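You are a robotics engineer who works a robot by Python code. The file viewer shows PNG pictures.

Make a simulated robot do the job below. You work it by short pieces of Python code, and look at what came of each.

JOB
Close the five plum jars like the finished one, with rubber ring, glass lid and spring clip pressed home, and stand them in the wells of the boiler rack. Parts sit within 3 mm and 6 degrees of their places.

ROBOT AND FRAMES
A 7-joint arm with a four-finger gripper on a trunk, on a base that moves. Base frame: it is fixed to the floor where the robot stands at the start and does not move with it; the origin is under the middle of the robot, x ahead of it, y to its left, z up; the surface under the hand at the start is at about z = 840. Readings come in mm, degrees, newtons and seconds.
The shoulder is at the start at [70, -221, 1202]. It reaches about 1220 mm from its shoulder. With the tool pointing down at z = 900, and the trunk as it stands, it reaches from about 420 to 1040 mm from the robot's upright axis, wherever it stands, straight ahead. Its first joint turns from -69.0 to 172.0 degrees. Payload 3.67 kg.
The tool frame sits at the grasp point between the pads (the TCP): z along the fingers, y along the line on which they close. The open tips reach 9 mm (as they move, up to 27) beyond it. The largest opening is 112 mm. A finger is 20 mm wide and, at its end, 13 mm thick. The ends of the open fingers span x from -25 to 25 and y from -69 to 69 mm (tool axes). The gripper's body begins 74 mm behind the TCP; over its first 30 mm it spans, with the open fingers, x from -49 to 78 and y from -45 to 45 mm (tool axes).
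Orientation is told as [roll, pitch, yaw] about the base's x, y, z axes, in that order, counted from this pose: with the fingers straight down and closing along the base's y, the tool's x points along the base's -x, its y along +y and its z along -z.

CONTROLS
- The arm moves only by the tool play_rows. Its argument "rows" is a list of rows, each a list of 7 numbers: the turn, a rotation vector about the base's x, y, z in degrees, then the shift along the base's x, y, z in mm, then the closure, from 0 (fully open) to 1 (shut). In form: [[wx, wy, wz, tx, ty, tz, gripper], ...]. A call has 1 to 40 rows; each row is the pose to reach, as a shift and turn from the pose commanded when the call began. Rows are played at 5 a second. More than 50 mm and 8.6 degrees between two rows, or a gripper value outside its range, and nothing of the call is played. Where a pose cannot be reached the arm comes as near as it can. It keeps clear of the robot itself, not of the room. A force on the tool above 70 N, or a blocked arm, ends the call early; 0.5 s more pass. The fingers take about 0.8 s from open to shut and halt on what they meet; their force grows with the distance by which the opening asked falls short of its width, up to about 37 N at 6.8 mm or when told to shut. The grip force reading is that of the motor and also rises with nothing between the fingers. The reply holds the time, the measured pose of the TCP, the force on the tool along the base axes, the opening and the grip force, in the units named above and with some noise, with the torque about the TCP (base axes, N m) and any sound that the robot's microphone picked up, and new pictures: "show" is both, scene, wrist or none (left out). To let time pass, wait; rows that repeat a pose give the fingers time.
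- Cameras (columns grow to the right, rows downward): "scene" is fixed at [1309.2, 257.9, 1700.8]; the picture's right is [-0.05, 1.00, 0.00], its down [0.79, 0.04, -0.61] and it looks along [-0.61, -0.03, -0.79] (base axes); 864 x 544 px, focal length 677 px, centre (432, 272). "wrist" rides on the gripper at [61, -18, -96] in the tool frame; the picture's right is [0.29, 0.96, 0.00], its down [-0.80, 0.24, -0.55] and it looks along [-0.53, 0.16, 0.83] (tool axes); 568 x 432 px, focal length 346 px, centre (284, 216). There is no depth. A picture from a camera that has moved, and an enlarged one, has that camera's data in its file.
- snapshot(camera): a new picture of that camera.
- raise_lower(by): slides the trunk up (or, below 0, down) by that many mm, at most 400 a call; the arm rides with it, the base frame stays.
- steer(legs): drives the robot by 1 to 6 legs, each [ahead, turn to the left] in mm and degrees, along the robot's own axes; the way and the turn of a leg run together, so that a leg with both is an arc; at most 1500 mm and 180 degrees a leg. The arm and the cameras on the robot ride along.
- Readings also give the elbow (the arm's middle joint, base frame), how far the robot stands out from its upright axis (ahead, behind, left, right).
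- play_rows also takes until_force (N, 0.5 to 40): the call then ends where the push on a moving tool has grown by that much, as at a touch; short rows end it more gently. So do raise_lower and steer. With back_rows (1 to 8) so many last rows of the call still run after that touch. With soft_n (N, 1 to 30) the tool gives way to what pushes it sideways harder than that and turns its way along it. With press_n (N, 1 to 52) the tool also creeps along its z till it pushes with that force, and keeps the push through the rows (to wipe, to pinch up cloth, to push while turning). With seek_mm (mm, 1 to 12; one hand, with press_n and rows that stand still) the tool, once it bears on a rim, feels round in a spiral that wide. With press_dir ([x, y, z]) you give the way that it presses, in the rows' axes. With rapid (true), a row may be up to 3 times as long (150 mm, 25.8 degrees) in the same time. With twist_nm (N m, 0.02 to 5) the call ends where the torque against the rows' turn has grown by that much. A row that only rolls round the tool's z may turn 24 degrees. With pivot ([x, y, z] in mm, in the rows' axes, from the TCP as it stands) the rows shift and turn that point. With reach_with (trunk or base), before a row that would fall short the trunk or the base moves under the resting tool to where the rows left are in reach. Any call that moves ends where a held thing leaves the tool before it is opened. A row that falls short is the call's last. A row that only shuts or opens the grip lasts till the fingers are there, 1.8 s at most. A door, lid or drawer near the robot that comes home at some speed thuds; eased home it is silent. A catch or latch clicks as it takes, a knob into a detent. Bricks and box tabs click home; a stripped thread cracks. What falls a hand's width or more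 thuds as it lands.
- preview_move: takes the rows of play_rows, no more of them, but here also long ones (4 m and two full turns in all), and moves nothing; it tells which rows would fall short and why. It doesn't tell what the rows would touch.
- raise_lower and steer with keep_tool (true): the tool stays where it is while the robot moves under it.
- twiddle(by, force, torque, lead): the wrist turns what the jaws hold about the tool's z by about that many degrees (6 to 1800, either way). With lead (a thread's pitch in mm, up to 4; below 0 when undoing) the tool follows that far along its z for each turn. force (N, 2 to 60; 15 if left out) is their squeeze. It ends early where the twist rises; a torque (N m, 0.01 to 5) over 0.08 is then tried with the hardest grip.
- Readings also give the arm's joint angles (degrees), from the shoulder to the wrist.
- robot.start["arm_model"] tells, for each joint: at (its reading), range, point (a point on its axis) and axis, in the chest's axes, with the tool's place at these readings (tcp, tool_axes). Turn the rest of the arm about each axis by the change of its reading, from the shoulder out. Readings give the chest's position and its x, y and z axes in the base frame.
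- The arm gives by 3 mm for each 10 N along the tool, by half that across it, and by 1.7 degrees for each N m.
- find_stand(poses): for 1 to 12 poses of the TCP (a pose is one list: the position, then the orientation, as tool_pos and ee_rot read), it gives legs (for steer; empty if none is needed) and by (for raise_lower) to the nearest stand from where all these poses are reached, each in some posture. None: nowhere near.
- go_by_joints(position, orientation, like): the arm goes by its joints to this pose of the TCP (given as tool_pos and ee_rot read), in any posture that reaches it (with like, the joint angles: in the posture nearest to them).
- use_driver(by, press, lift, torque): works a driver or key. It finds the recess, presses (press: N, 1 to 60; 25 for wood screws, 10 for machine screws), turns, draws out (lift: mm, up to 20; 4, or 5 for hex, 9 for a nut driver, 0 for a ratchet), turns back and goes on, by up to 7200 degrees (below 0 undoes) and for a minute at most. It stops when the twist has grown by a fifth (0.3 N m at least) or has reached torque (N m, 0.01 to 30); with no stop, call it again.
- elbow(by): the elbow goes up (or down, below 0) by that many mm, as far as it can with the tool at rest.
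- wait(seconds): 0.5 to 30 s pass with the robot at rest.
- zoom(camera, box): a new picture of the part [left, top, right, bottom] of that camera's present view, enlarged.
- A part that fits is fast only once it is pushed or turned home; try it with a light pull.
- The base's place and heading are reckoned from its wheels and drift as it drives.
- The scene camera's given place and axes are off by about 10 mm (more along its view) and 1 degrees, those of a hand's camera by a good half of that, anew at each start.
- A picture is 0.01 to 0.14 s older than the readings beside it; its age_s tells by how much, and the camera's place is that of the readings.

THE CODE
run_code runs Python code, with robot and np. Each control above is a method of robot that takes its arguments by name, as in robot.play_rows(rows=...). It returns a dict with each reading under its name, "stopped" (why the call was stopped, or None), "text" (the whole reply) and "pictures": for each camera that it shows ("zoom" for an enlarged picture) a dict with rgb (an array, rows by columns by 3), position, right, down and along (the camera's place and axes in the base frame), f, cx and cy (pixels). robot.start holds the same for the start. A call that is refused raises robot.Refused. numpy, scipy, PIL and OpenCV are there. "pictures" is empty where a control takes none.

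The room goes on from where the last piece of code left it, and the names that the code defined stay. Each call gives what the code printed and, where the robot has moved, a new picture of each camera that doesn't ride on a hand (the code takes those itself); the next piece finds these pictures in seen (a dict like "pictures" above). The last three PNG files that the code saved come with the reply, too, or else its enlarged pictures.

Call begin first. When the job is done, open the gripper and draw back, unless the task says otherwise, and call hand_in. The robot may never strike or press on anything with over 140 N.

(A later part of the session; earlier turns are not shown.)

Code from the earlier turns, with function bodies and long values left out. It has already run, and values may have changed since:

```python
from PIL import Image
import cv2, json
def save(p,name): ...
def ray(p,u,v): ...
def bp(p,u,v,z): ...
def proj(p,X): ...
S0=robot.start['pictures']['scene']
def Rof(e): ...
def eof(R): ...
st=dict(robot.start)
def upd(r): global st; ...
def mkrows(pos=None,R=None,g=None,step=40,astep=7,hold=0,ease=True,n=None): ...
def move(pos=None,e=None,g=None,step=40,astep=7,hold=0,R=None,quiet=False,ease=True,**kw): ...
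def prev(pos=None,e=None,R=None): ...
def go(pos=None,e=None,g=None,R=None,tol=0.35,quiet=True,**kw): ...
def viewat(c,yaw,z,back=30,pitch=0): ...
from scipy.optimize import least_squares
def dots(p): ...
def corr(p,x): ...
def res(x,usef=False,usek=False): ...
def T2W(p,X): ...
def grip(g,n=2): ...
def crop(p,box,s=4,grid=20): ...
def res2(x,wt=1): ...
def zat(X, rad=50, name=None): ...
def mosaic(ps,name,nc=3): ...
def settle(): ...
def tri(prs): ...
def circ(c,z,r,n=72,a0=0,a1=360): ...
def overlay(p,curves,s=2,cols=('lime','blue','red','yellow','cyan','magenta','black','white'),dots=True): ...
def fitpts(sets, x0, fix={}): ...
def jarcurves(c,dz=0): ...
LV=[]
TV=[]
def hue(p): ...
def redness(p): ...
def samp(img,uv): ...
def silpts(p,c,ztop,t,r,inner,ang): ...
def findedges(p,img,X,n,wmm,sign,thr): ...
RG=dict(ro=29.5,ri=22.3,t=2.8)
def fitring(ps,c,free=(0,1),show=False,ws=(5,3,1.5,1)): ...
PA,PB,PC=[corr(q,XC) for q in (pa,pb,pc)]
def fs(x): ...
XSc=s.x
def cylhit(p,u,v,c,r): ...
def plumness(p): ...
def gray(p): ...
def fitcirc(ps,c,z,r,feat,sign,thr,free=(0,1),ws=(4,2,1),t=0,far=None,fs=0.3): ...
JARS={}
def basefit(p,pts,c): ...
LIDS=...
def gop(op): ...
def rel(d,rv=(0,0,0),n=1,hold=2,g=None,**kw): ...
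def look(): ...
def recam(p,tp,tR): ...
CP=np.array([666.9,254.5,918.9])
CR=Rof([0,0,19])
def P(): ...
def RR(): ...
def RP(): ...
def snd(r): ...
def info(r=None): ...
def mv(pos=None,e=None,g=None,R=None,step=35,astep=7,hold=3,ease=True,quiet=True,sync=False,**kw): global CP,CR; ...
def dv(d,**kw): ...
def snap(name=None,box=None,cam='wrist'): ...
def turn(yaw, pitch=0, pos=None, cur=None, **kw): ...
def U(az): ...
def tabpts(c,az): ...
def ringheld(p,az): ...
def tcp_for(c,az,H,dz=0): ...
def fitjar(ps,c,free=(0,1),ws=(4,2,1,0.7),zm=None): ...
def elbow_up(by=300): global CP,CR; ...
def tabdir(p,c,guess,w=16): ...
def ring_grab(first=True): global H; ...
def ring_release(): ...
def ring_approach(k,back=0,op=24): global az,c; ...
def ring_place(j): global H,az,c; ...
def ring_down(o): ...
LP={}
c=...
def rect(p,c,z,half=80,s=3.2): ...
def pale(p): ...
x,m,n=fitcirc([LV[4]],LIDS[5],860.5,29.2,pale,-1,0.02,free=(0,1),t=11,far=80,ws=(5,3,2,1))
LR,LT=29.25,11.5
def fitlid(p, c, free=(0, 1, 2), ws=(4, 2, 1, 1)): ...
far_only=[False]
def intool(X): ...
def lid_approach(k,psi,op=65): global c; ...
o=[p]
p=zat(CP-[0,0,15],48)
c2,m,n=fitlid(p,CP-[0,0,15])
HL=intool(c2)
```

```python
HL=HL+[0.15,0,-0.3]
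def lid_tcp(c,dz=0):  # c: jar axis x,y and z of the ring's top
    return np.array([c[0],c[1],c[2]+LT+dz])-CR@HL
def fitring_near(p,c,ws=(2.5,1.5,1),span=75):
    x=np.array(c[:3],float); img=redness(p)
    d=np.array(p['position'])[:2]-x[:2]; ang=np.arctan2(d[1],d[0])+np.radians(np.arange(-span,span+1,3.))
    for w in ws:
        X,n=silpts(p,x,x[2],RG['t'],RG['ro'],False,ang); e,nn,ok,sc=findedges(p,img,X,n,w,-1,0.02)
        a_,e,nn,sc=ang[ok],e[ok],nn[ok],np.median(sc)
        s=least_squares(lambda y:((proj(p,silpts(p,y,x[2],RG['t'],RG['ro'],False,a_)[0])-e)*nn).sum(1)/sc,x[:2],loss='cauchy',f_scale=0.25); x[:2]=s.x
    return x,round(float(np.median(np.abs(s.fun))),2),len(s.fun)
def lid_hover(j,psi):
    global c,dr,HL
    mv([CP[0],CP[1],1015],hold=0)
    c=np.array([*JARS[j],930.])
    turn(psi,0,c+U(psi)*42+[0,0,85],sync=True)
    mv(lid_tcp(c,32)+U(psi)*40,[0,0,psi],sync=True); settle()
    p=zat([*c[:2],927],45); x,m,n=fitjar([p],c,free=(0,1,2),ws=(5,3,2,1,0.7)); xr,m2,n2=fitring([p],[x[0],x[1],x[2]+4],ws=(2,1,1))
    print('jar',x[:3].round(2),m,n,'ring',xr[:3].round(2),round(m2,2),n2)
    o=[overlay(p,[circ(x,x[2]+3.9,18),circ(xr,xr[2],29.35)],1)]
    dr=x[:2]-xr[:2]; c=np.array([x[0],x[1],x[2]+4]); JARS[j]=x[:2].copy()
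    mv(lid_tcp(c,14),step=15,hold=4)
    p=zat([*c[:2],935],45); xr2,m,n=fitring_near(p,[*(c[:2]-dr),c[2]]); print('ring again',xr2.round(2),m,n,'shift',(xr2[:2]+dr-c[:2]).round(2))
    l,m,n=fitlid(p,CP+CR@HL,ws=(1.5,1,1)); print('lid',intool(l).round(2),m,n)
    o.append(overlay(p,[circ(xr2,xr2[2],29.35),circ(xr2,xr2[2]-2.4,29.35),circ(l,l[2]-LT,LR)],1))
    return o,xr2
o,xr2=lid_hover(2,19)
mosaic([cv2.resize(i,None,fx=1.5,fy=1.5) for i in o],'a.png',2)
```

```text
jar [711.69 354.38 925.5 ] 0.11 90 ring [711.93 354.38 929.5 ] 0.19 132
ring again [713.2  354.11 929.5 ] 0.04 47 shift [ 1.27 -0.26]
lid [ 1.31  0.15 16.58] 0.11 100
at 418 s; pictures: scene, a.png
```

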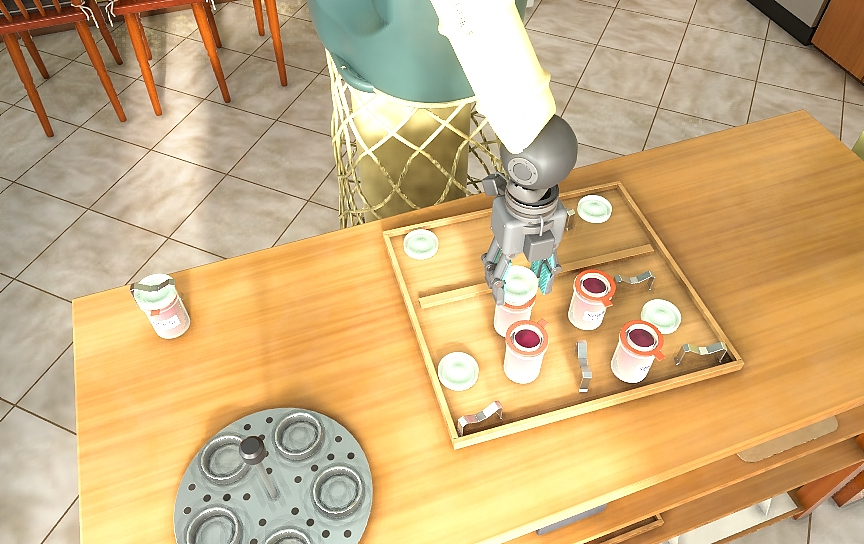

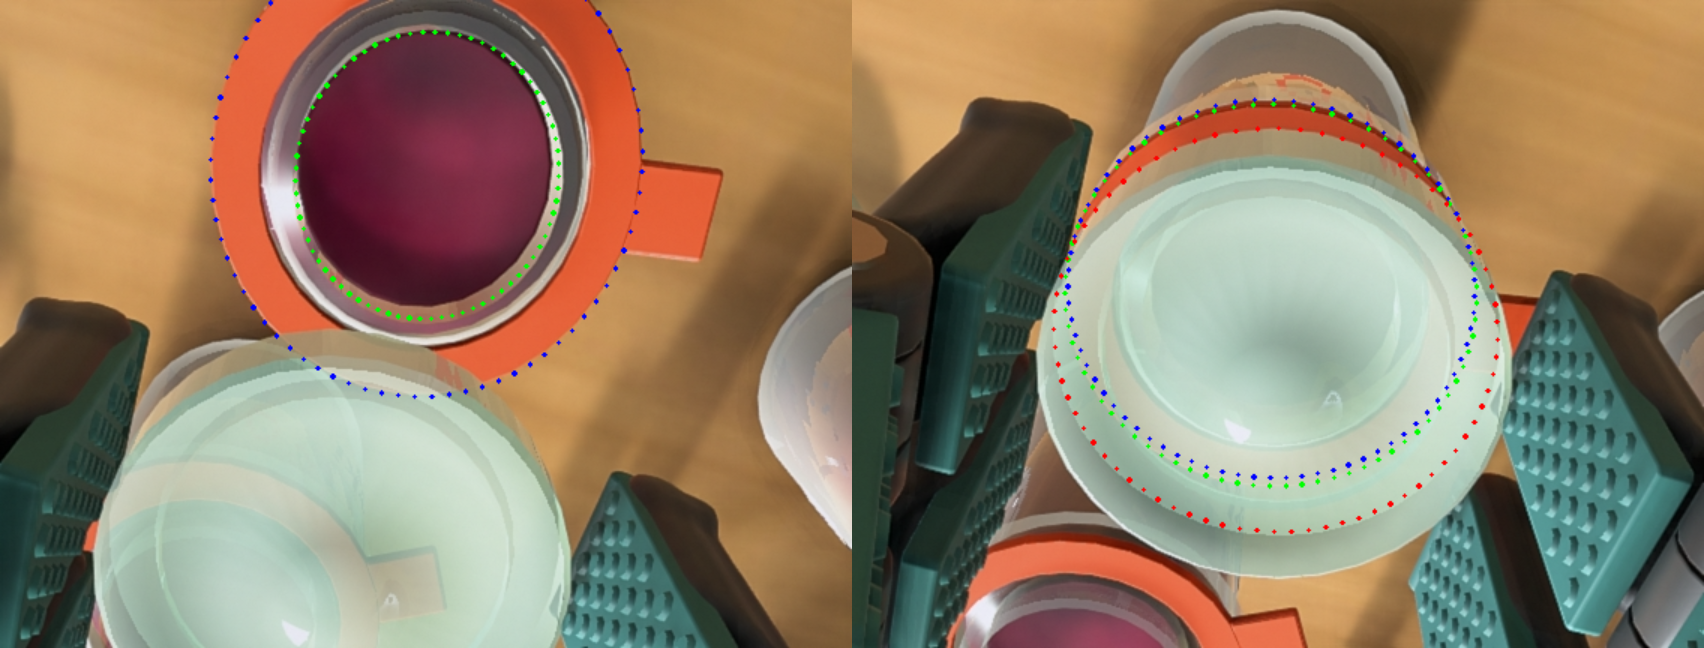

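```python
def lid_down(xr2):
    global c
    c[:2]=xr2[:2]+dr
    for it in range(3):
        mv(lid_tcp(c,10-it),hold=4)
        p=zat([*c[:2],935],45); x,m,n=fitring_near(p,[*(c[:2]-dr),c[2]],ws=(1.5,1,0.8)); sh=x[:2]+dr-c[:2]; print('shift',sh.round(2),m,n)
        c[:2]+=sh
        if np.linalg.norm(sh)<0.5: break
    mv(lid_tcp(c,6.5),hold=2)
    r=mv(lid_tcp(c,-3.5),step=1,ease=False,hold=0,until_force=3); settle(); info()
    gap=CP[2]-lid_tcp(c)[2]; print('lid over its seat',round(gap,2))
    p=zat([*c[:2],935],45); l,m,n=fitlid(p,CP+CR@HL,ws=(1.5,1,1)); print('lid',intool(l).round(2),m,n)
    return p,gap
p,gap=lid_down(xr2)
save(p,'a.png'); snap('b.png',[480,260,555,325],'scene');
```

```text
shift [-0.18  0.96] 0.06 47
shift [-0.19  0.07] 0.06 47
t 423.0 cmd [714.  355.3 956.5] read [714.1, 356.7, 956.5] [0.1, -0.3, 19.0] F [0.0, -0.3, 1.1] T [0.01, -0.02, 0.0] op 57.0 gf 22.8 stop stopped in row 10: the force on the tool changed by as much as was asked; the commanded pose now lies on the row's line, as far along as the tool got 
t 423.5 cmd [714.  355.3 956.5] read [714.1, 356.7, 956.5] [0.1, -0.3, 19.0] F [-0.58, 0.18, 0.55] T [-0.03, 0.0, -0.02] op 57.0 gf 22.6 stop None 
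lid over its seat -0.98
lid [ 1.39  0.09 16.48] 0.08 98
at 423 s; pictures: scene, a.png, b.png
```

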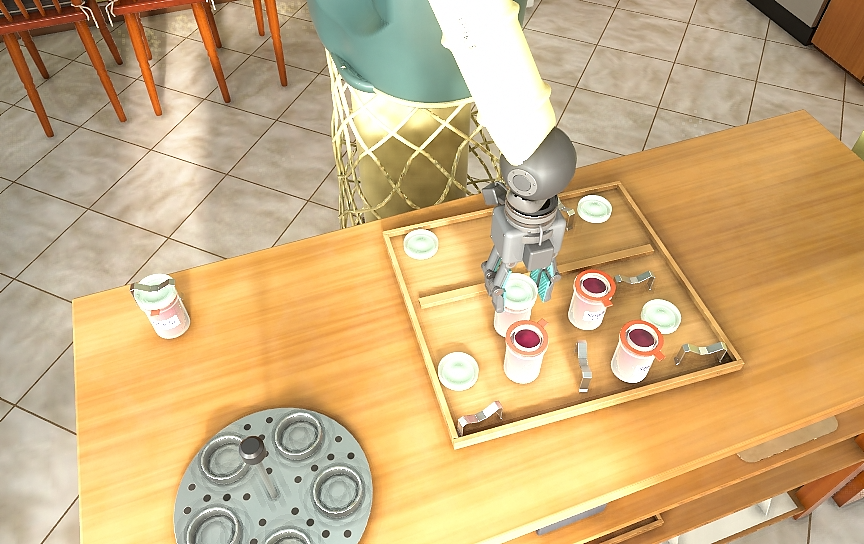

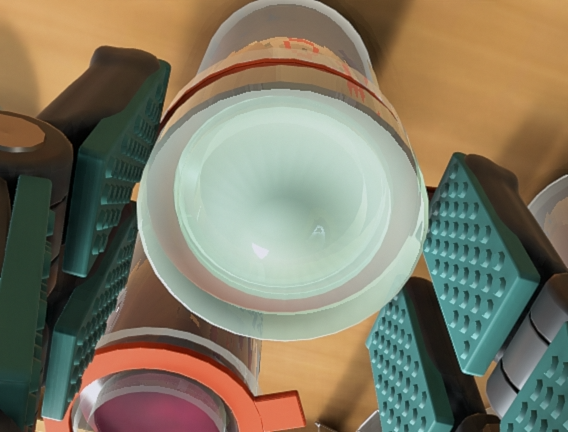

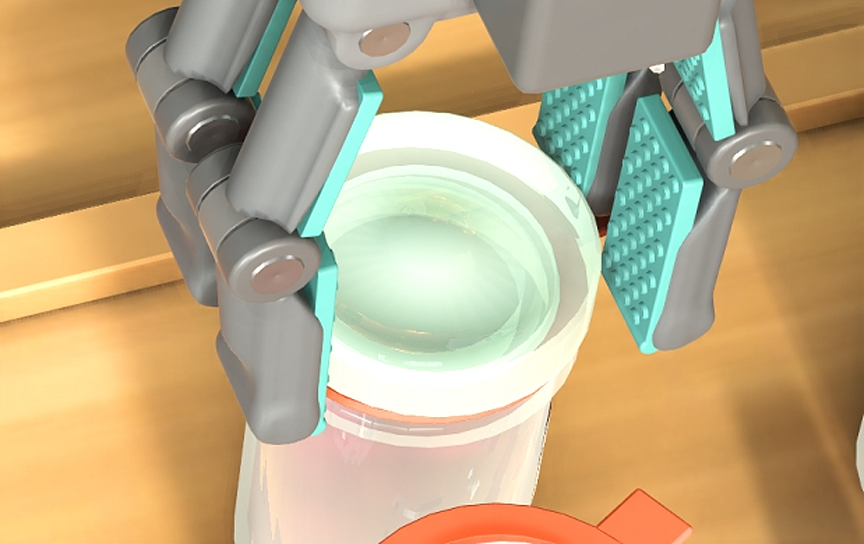

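```python
z0=CP[2]
r=dv([0,0,-7],step=1,ease=False,hold=0,until_force=14); print(r['text']); settle(); info()
mv([CP[0],CP[1],z0+0.2],hold=2,quiet=False)
p=zat([*c[:2],935],45); l,m,n=fitlid(p,CP+CR@HL,ws=(1.5,1,1)); print('lid',intool(l).round(2),m,n)
dv([0,0,0],g=gop(66),hold=3)
dv([0,0,45],step=15)
p=zat([*c[:2],935],45); save(p,'a.png'); snap('b.png',[480,260,555,325],'scene');
```

```text
t 425.5 cmd [714.  355.3 956.4] read [714.3, 356.5, 956.4] [0.1, -0.3, 19.0] F [0.2, -0.3, 1.5] T [-0.07, -0.03, 0.01] op 57.0 gf 22.8 stop stopped in row 7: the force on the tool changed by as much as was asked; the commanded pose now lies on the row's line, as far along as the tool got 
t: 425.5
tool_pos: [714.3, 356.5, 956.4]
ee_rot: [0.1, -0.3, 19.0]
contact_force: [0.2, -0.3, 1.5]
torque: [-0.07, -0.03, 0.01]
opening: 57.0
grip_force: 22.8
joint angles: [139.5, 4.1, 18.8, 115.3, -31.3, -30.1, 42.1]
elbow: [569.1, 127.5, 1579.8]
joints allow a turn about the tool's z of: [110.0, -240.0]
trunk travel left (down, up): [-653.0, 187.0]
robot x, y, heading: [71.0, 201.6, 21.5]
stands out: [723.0, 280.0, 300.0, 322.0]
chest position: [73.0, 202.0, 1204.0]
chest axes: [[0.9312, 0.3644, 0.0], [-0.3644, 0.9312, 0.0002], [0.0001, -0.0002, 1.0]]
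stopped in row 7: the force on the tool changed by as much as was asked; the commanded pose now lies on the row's line, as far along as the tool got
t 426.1 cmd [714.  355.3 956.4] read [713.7, 356.3, 956.4] [0.1, -0.3, 19.0] F [0.18, -0.49, 0.95] T [-0.04, -0.04, 0.04] op 57.0 gf 21.9 stop None 
t 426.7 cmd [714.  355.3 956.7] read [713.6, 356.3, 956.4] [0.1, -0.3, 19.0] F [0.7, 0.22, 0.59] T [-0.02, -0.04, -0.03] op 57.0 gf 22.7 stop None 
lid [ 1.36  0.1  16.47] 0.08 98
at 430 s; pictures: scene, a.png, b.png
```

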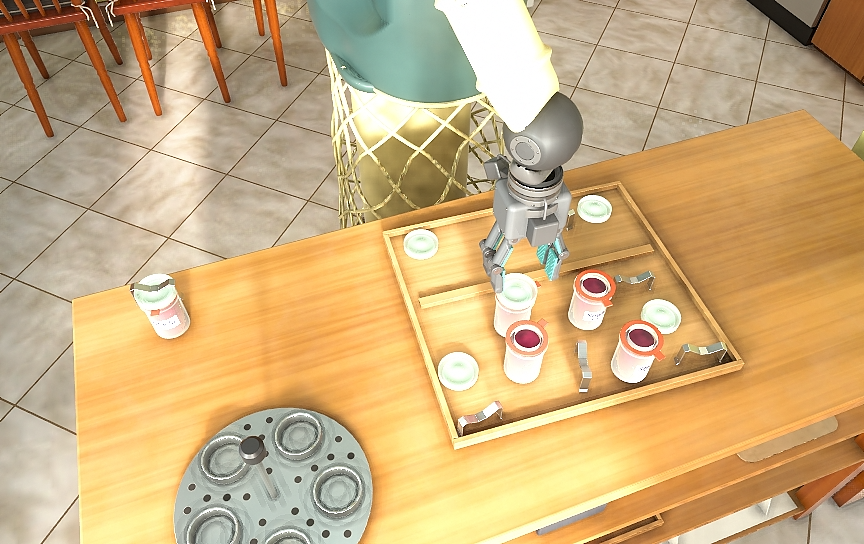

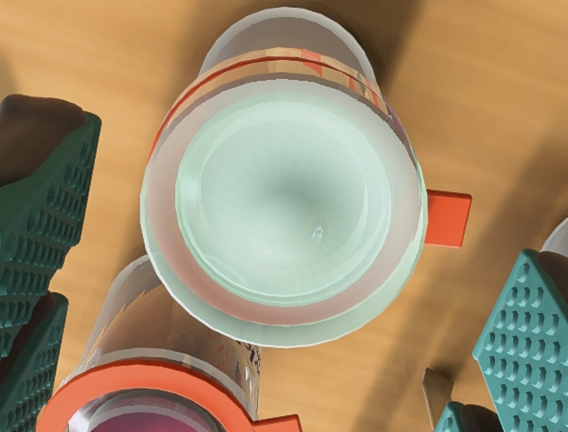

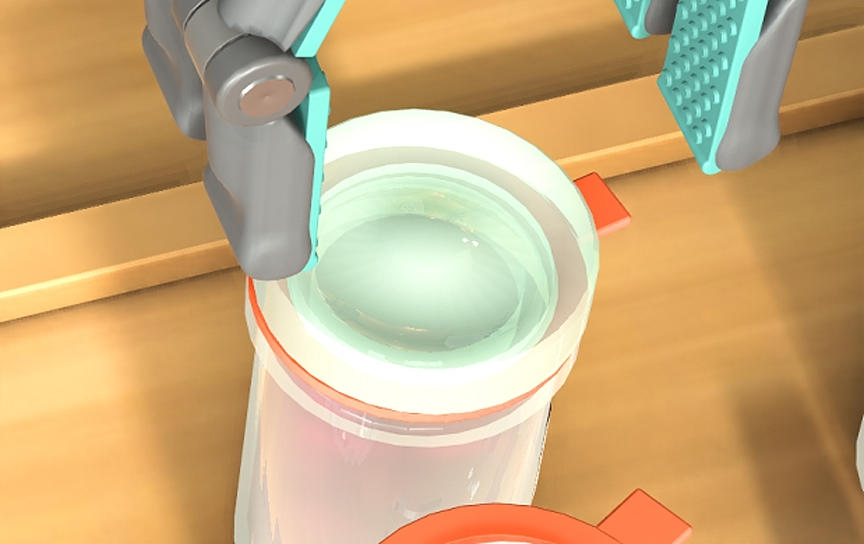

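```python
def lid_grab():
    global HL,c
    mv([c[0],c[1],c[2]+28],hold=3)
    p=zat(c,48); c2,m,n=fitlid(p,c); print('near',intool(c2).round(2),m,n); c=c2
    mv([c[0],c[1],c[2]+26],hold=1)
    r=mv([c[0],c[1],c[2]+7],step=1.5,ease=False,hold=0,until_force=2.5); settle()
    p=zat(c,48); c2,m,n=fitlid(p,c); t=intool(c2); print('at touch',t.round(2),m,n); o=[p]
    if abs(t[2]-13.2)>1.6 or np.abs(t[:2]).max()>2.5: print('CHECK'); return o,False
    dv([0.5*(c2[0]-CP[0]),0.5*(c2[1]-CP[1]),3.0],hold=2)
    dv([0,0,0],g=gop(59.5),hold=1); dv([0,0,0],g=gop(51),hold=4,quiet=False)
    dv([0,0,25],step=8,quiet=False)
    p=zat(CP-[0,0,15],48); c2,m,n=fitlid(p,CP-[0,0,15]); HL=intool(c2); print('held',HL.round(2),m,n)
    o.append(overlay(p,[circ(c2,c2[2],LR),circ(c2,c2[2]-LT,LR)],1)); HL=HL+[0.15,0,-0.3]
    return o,abs(HL[2]-16.3)<2.5 and m<0.2
def lid_release(op=66):
    z0=CP[2]
    r=dv([0,0,-7],step=1,ease=False,hold=0,until_force=14); settle(); print('sank',round(z0-CP[2],2))
    dv([0,0,0.2],g=gop(op),hold=4)
    dv([0,0,45],step=15)
    return zat([*c[:2],935],45)
def zscene(X,rad=45,name=None):
    q=corr(S0,XSc); uv=proj(q,X); d=(np.array(X)-q['position'])@q['along']; h=max(rad*677/d,26); w=h*864/544
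    u=np.clip(uv[0],w,864-w); v=np.clip(uv[1],h,544-h)
    return snap(name,[u-w,v-h,u+w,v+h],'scene')
o=lid_approach(1,19,op=63); o2,ok=lid_grab(); mosaic(o+o2,'a.png',2); print(ok)
```

```text
[557.05 209.06 857.68] 0.04 120
[556.32 209.6  858.8 ] 0.06 119 [ 0.42  0.8  32.88]
near [-0.33 -0.14 28.65] 0.04 119
t 439.7 cmd [556.6 209.5 871.7] read [558.5, 210.8, 871.7] [0.0, 0.1, 19.1] F [-0.2, -0.9, -0.5] T [0.04, 0.0, 0.02] op 63.3 gf 0.1 stop stopped in row 10: the force on the tool changed by as much as was asked; the commanded pose now lies on the row's line, as far along as the tool got 
at touch [ 0.88 -0.5  13.81] 0.1 117
t 442.8 cmd [556.3 209.1 874.7] read [556.1, 208.4, 877.2] [-0.2, 0.3, 19.0] F [-0.37, 0.27, 0.86] T [-0.02, -0.01, -0.03] op 57.2 gf 29.2 stop None 
t 444.7 cmd [556.3 209.1 899.7] read [558.0, 208.8, 900.0] [-0.1, 0.3, 19.0] F [-0.02, 0.07, -0.52] T [-0.01, 0.0, 0.02] op 57.2 gf 28.7 stop None 
held [-0.31  0.2  17.64] 0.08 106
True
at 445 s; pictures: scene, a.png
```

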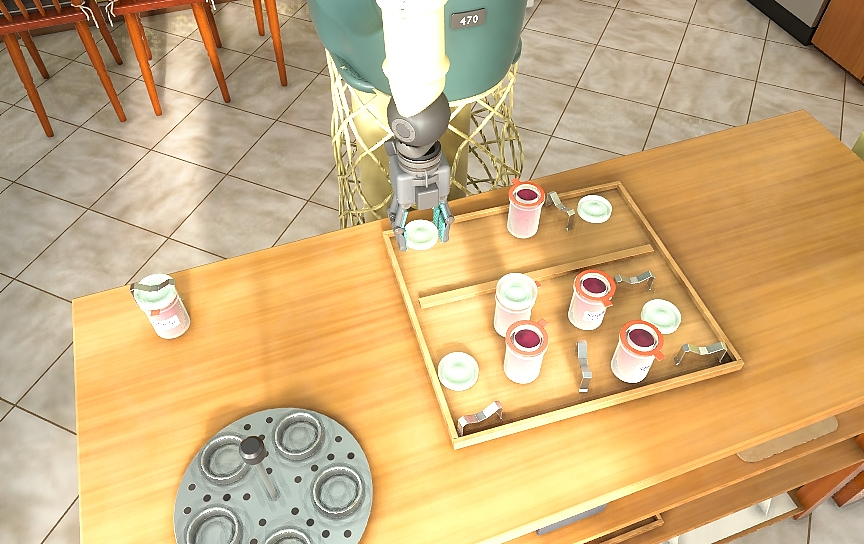

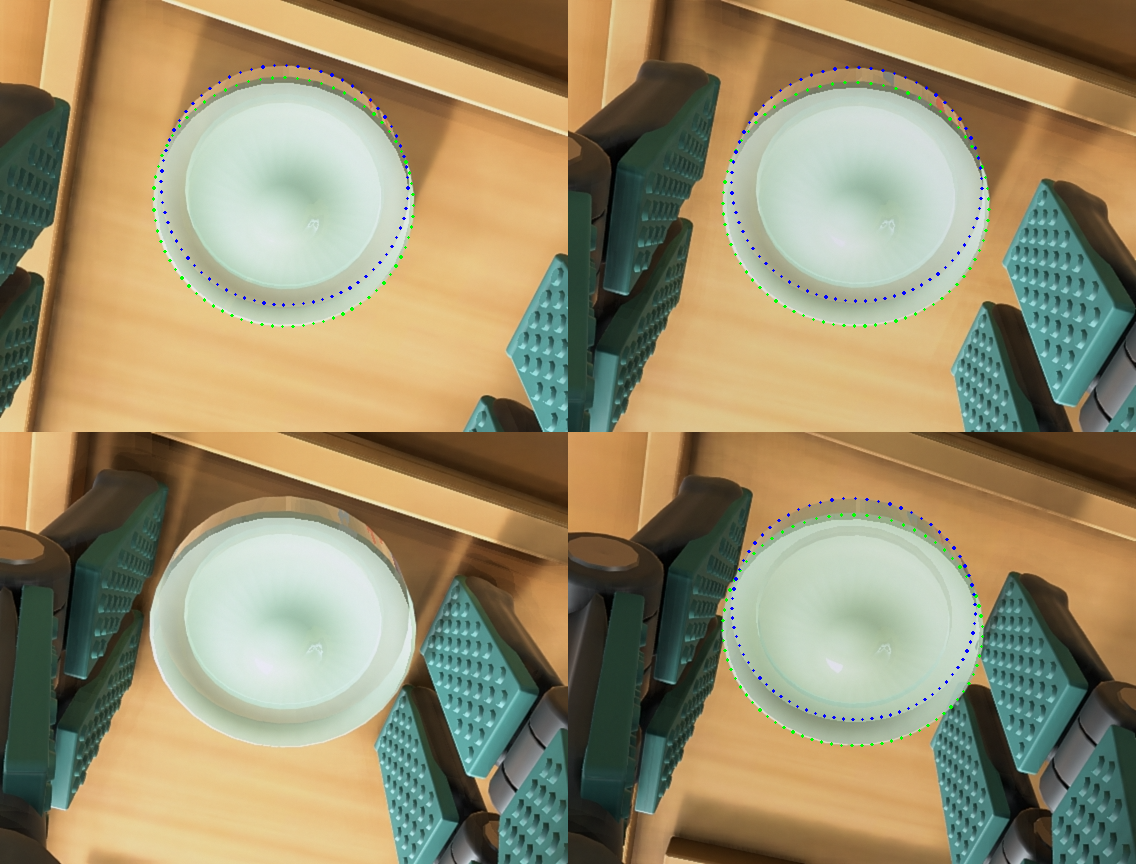

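```python
def lid_place(j,psi):
    o,xr2=lid_hover(j,psi)
    if np.linalg.norm(xr2[:2]+dr-c[:2])>3 or np.linalg.norm(dr)>1.5: print('CHECK'); return o,False
    p,gap=lid_down(xr2); o.append(p)
    ok=gap<0.6
    if ok: o.append(lid_release())
    return o,ok
JARS[1]=np.array([506,378.3])
o,ok=lid_place(1,19); print(ok); mosaic(o,'a.png',2); zscene([*c[:2],930],45,'b.png');
```

```text
jar [507.2  379.74 925.85] 0.1 90 ring [507.52 379.2  929.85] 0.31 150
ring again [507.94 378.5  929.85] 0.04 42 shift [ 0.42 -0.7 ]
lid [-0.07  0.23 17.13] 0.06 105
shift [-0.02 -0.5 ] 0.07 42
t 456.5 cmd [507.6 378.3 958.1] read [509.2, 377.2, 958.1] [0.1, 0.2, 19.0] F [-0.5, 0.2, 1.0] T [0.06, -0.02, 0.02] op 57.2 gf 28.6 stop stopped in row 10: the force on the tool changed by as much as was asked; the commanded pose now lies on the row's line, as far along as the tool got 
t 457.0 cmd [507.6 378.3 958.1] read [509.2, 377.2, 958.1] [0.1, 0.2, 19.0] F [-0.36, 0.43, 0.75] T [0.01, 0.03, 0.01] op 57.2 gf 28.7 stop None 
lid over its seat -0.59
lid [ 0.    0.27 17.06] 0.07 97
t 458.8 cmd [507.6 378.3 958.1] read [509.2, 377.3, 958.1] [0.1, 0.1, 19.1] F [1.0, -0.4, 1.3] T [-0.04, -0.03, 0.01] op 57.2 gf 28.9 stop stopped in row 7: the force on the tool changed by as much as was asked; the commanded pose now lies on the row's line, as far along as the tool got 
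sank 0.0
True
at 462 s; pictures: scene, a.png, b.png
```

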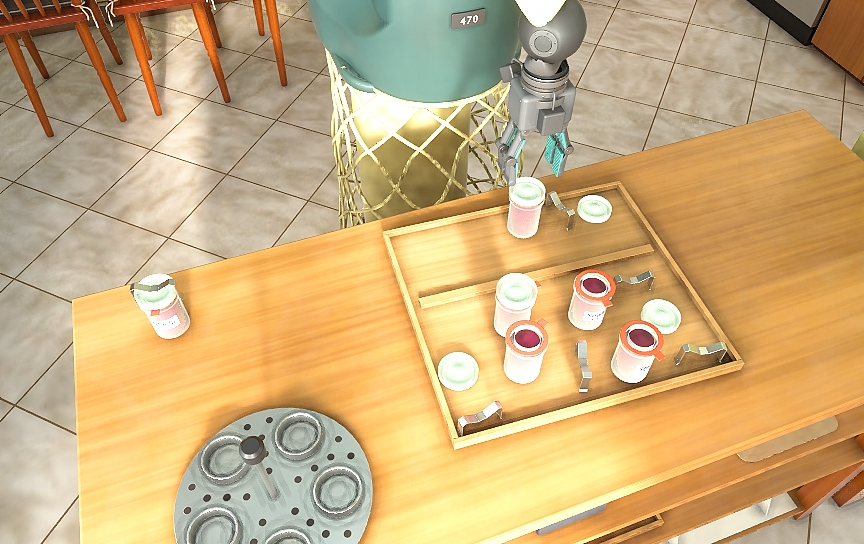

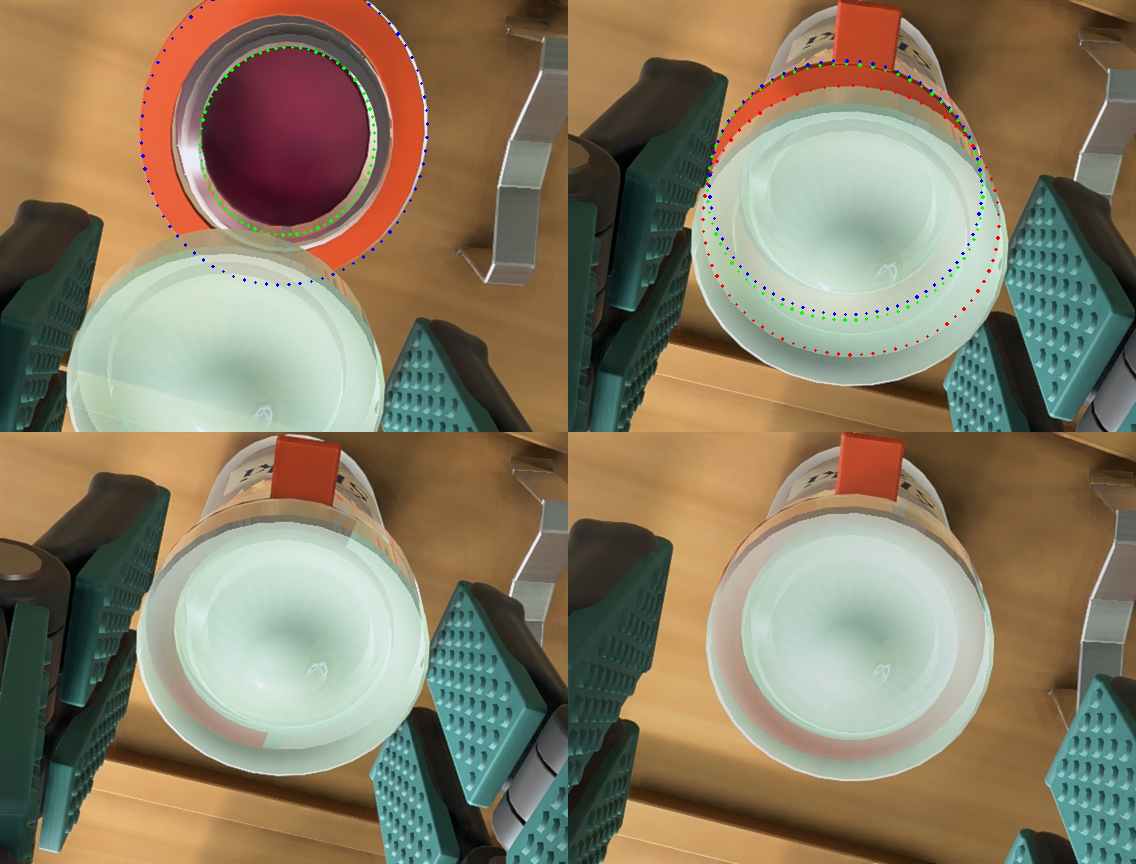

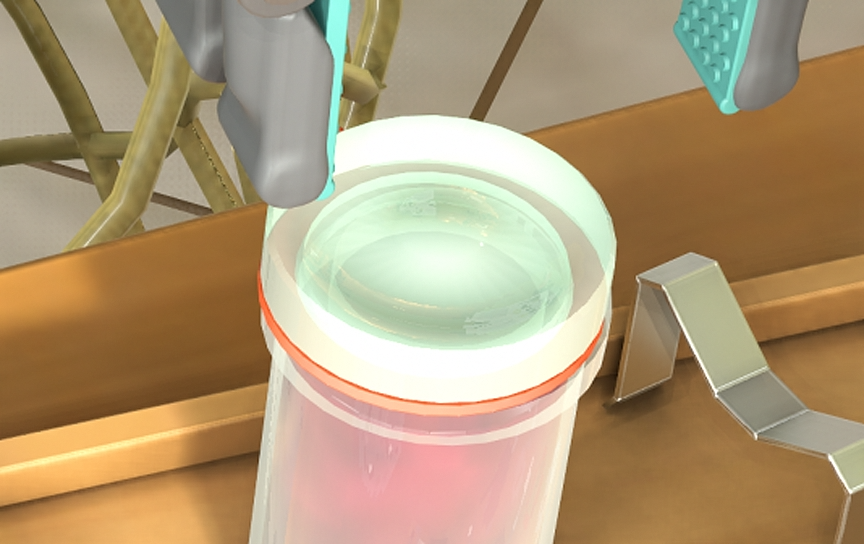

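```python
o=lid_approach(3,27,op=63.5); o2,ok=lid_grab(); mosaic(o+o2,'a.png',2); print(ok,st['joint angles'])
```

```text
[460.72 506.83 858.87] 0.08 120
[460.52 507.2  859.72] 0.06 120 [1.000e-02 4.600e-01 3.315e+01]
near [ 0.55 -0.28 28.02] 0.06 120
t 473.0 cmd [460.2 506.7 873. ] read [460.0, 508.4, 873.0] [0.0, 0.0, 27.2] F [-0.7, 0.6, 1.1] T [-0.03, 0.04, 0.01] op 63.5 gf 0.9 stop stopped in row 11: the force on the tool changed by as much as was asked; the commanded pose now lies on the row's line, as far along as the tool got 
at touch [ 0.14 -0.07 13.36] 0.11 114
t 476.4 cmd [460.1 506.6 876. ] read [460.7, 507.1, 876.4] [-0.1, 0.0, 27.2] F [-0.11, 0.04, 0.59] T [0.02, 0.0, -0.01] op 57.3 gf 28.8 stop None 
t 478.3 cmd [460.1 506.6 901. ] read [461.3, 506.7, 900.6] [-0.1, 0.0, 27.2] F [-0.3, -0.51, -0.08] T [0.0, -0.01, 0.03] op 57.3 gf 29.0 stop None 
held [ 0.5   0.19 16.78] 0.07 100
True [133.1, -9.7, 43.6, 122.2, -59.8, -29.2, 88.6]
at 478 s; pictures: scene, a.png
```

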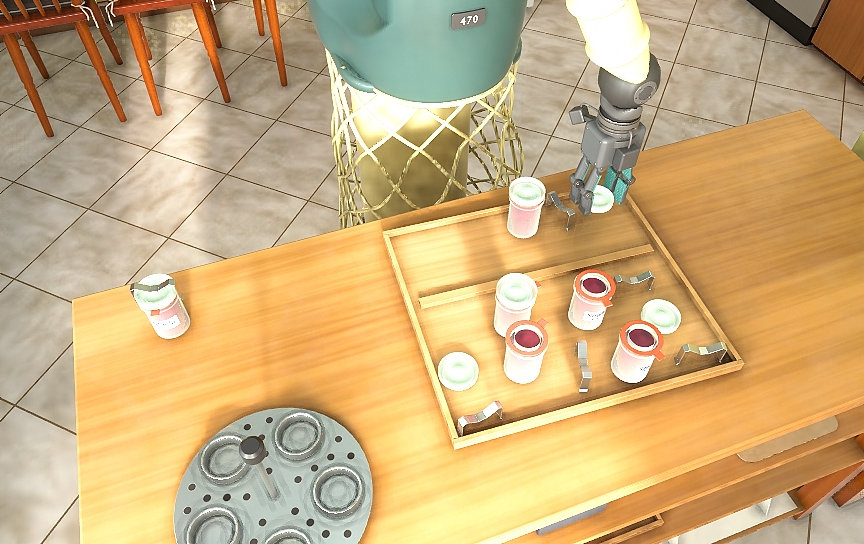

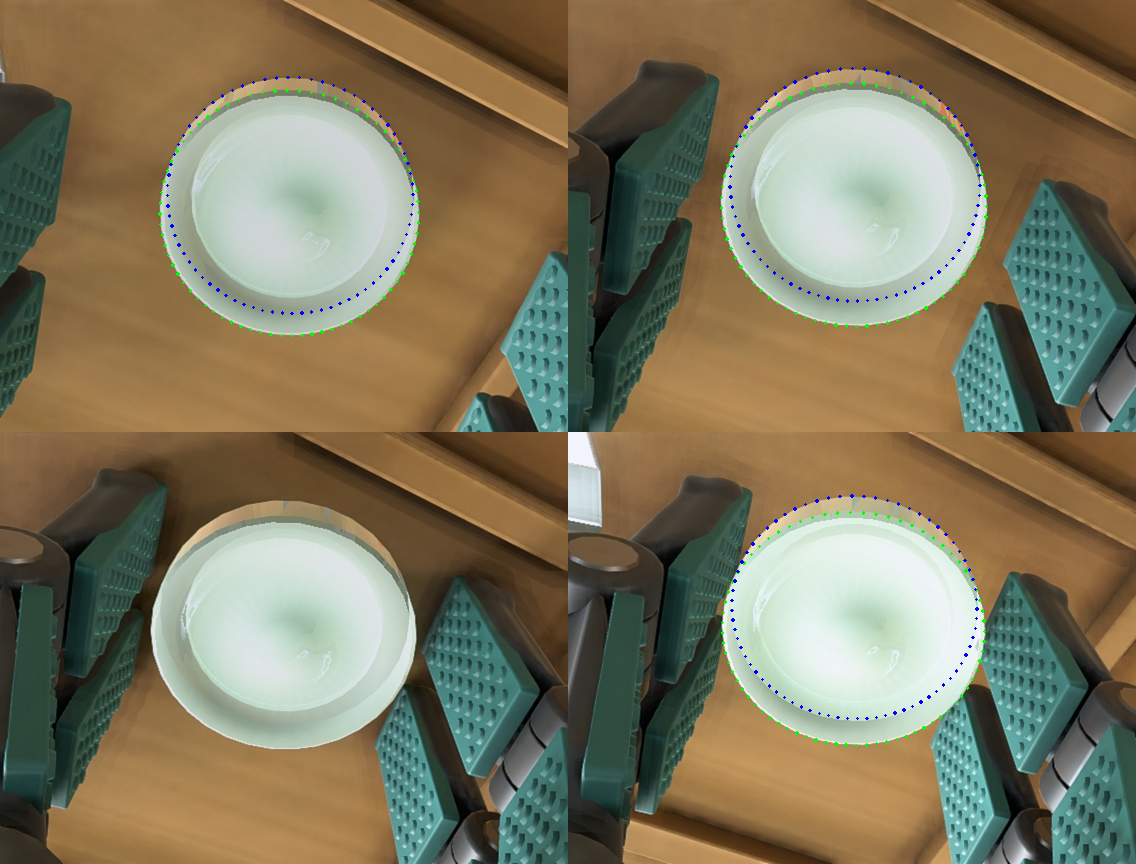

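```python
o,ok=lid_place(4,27); print(ok); zscene([*c[:2],930],45,'b.png')
if ok:
    mv([CP[0],CP[1],1020],hold=0); elbow_up()
    o3=lid_approach(4,19,op=65); o2,ok=lid_grab(); o+=[o3[-1]]+o2[-1:]; print(ok,st['joint angles'])
mosaic(o,'a.png',3)
```

```text
jar [691.53 467.75 925.57] 0.1 90 ring [691.67 468.54 929.57] 0.23 116
ring again [692.6  467.96 929.57] 0.06 48 shift [ 0.93 -0.58]
lid [ 0.41  0.24 16.85] 0.06 103
shift [ 0.28 -0.09] 0.03 46
t 490.6 cmd [693.4 467.2 957.6] read [693.4, 468.9, 957.6] [0.1, 0.0, 26.6] F [-1.4, 0.2, 1.2] T [0.03, 0.01, -0.03] op 57.3 gf 29.0 stop stopped in row 10: the force on the tool changed by as much as was asked; the commanded pose now lies on the row's line, as far along as the tool got 
t 491.2 cmd [693.4 467.2 957.6] read [693.4, 468.9, 957.6] [0.1, 0.0, 26.6] F [-0.97, 0.64, 0.59] T [0.02, 0.08, 0.01] op 57.3 gf 28.8 stop None 
lid over its seat 0.05
lid [ 0.7   0.12 16.5 ] 0.09 102
t 493.4 cmd [693.4 467.2 957.6] read [693.4, 469.0, 957.6] [0.1, 0.0, 26.6] F [-1.3, -0.5, 1.2] T [0.04, 0.03, -0.01] op 57.3 gf 28.5 stop stopped in row 7: the force on the tool changed by as much as was asked; the commanded pose now lies on the row's line, as far along as the tool got 
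sank 0.0
True
elbow [493.7, 220.6, 1597.9] [144.0, -7.8, 22.0, 107.2, -11.1, -37.1, 25.9]
[687.82 583.75 859.02] 0.04 119
[688.34 583.42 858.16] 0.07 116 [-0.44 -0.53 34.86]
near [-0.51  0.27 28.26] 0.07 117
t 509.2 cmd [688.7 583.9 872.5] read [688.2, 583.6, 872.5] [0.1, 0.0, 19.0] F [-0.4, 0.4, 1.1] T [0.0, 0.0, -0.02] op 64.4 gf 0.0 stop stopped in row 11: the force on the tool changed by as much as was asked; the commanded pose now lies on the row's line, as far along as the tool got 
at touch [ 0.18  0.11 13.36] 0.11 115
t 512.6 cmd [688.6 583.9 875.5] read [688.1, 584.8, 875.1] [0.1, 0.1, 19.0] F [-0.03, 0.15, 0.45] T [0.02, 0.03, 0.0] op 56.7 gf 29.2 stop None 
t 514.5 cmd [688.6 583.9 900.5] read [688.5, 584.0, 899.1] [0.1, 0.1, 19.0] F [0.16, 0.15, -0.54] T [0.01, -0.02, -0.01] op 56.7 gf 28.9 stop None 
held [-0.06  0.19 16.74] 0.04 98
True [128.4, -14.5, 26.3, 93.6, -20.4, -36.1, 46.6]
at 515 s; pictures: scene, b.png, a.png
```

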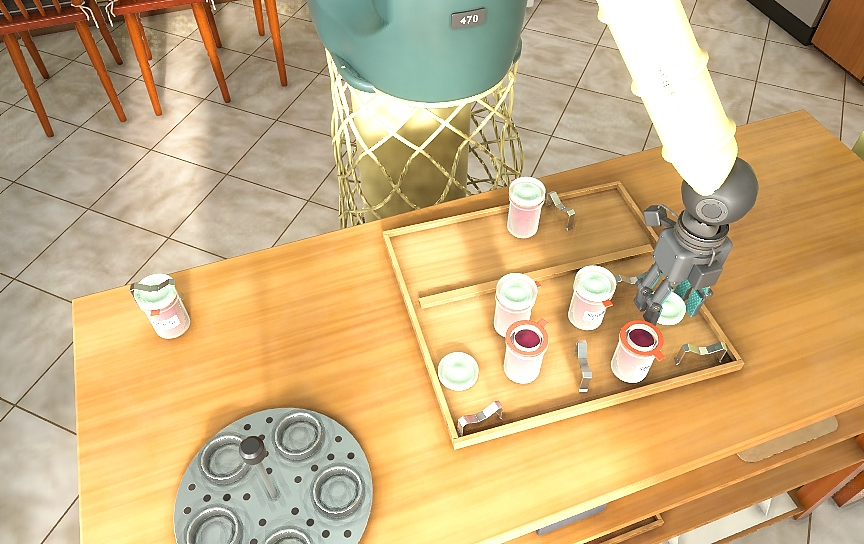

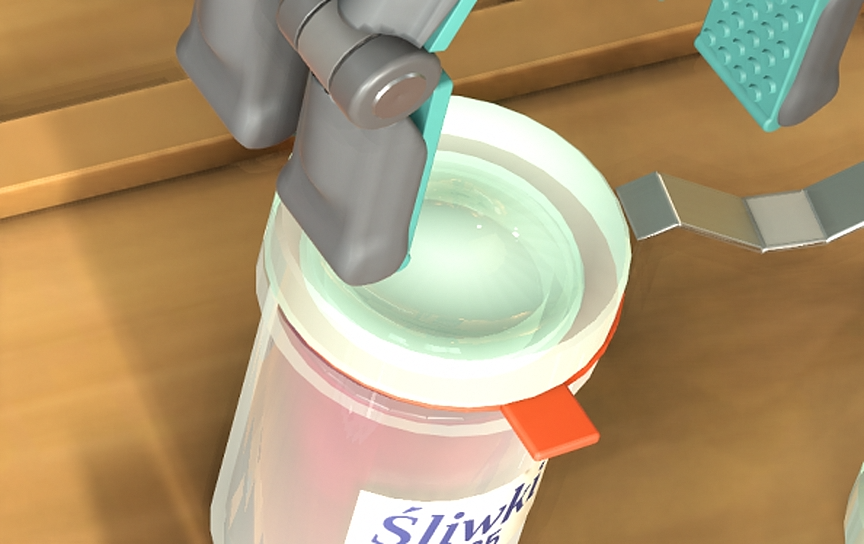

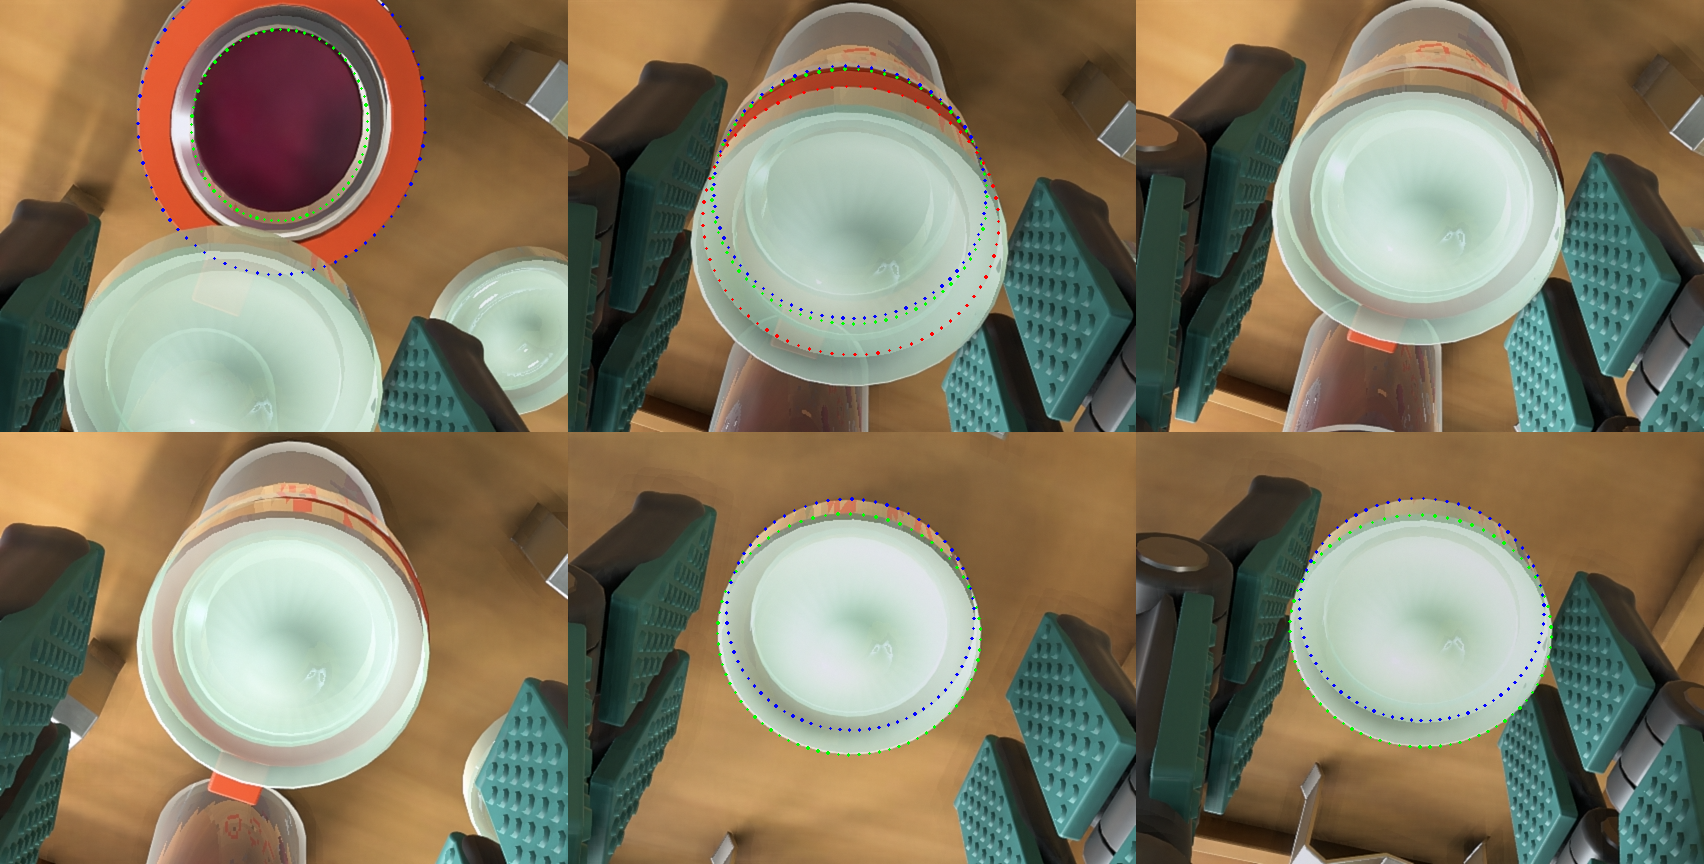

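```python
o,ok=lid_place(5,19); print(ok); zscene([*c[:2],930],45,'b.png')
if ok:
    o3=lid_approach(5,109,op=65); o2,ok=lid_grab(); o+=[o3[-1]]+o2[-1:]; print(ok,st['joint angles'])
mosaic(o,'a.png',3)
```

```text
jar [779.68 523.28 925.09] 0.06 90 ring [779.95 523.19 929.09] 0.2 146
ring again [780.62 523.6  929.09] 0.07 50 shift [0.67 0.41]
lid [-0.11  0.21 16.9 ] 0.06 101
shift [0.16 0.45] 0.06 46
t 526.0 cmd [780.7 524.  956.5] read [779.9, 522.8, 956.5] [0.1, 0.1, 19.0] F [0.8, 0.4, 1.2] T [-0.04, -0.01, -0.04] op 56.7 gf 28.9 stop stopped in row 9: the force on the tool changed by as much as was asked; the commanded pose now lies on the row's line, as far along as the tool got 
t 526.5 cmd [780.7 524.  956.5] read [779.9, 522.8, 956.5] [0.1, 0.1, 19.0] F [-0.09, 0.23, 0.46] T [0.02, 0.0, 0.0] op 56.7 gf 28.5 stop None 
lid over its seat -0.53
lid [ 0.43  0.21 16.26] 0.12 97
t 528.6 cmd [780.7 524.  957.4] read [780.4, 524.6, 957.4] [0.0, 0.1, 19.0] F [-0.3, -1.0, 3.7] T [0.01, 0.09, 0.0] op 56.7 gf 29.0 stop stopped in row 7: the force on the tool changed by as much as was asked; the commanded pose now lies on the row's line, as far along as the tool got 
sank -0.9
True
t 535.9 cmd [ 798.1  275.2 1010. ] read [798.6, 275.7, 1006.4] [-0.2, -0.3, 108.6] F [-0.16, -0.06, -0.12] T [0.03, -0.03, -0.01] op 80.1 gf 0.1 stop None 
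[797.66 276.43 858.78] 0.07 120
[798.15 275.61 859.2 ] 0.06 120 [ 0.84 -0.24 33.58]
near [-1.34  0.48 28.24] 0.09 120
t 543.6 cmd [797.2 276.6 871.6] read [796.5, 275.5, 871.6] [0.0, 0.1, 109.2] F [-0.4, -0.2, 0.7] T [0.04, 0.0, -0.01] op 64.8 gf 0.0 stop stopped in row 10: the force on the tool changed by as much as was asked; the commanded pose now lies on the row's line, as far along as the tool got 
at touch [-0.05 -0.08 13.19] 0.12 118
t 547.0 cmd [797.3 276.6 874.6] read [796.9, 276.5, 875.8] [0.1, 0.1, 109.2] F [-0.01, -0.31, 0.45] T [0.01, -0.03, -0.03] op 56.3 gf 21.3 stop None 
t 548.9 cmd [797.3 276.6 899.6] read [796.0, 275.5, 899.6] [0.1, 0.1, 109.2] F [-0.29, 0.34, -0.46] T [0.02, 0.01, 0.01] op 56.3 gf 21.3 stop None 
held [-0.81  0.1  16.46] 0.08 100
True [127.9, 24.7, 25.1, 109.5, -60.2, -41.0, -37.6]
at 549 s; pictures: scene, b.png, a.png
```

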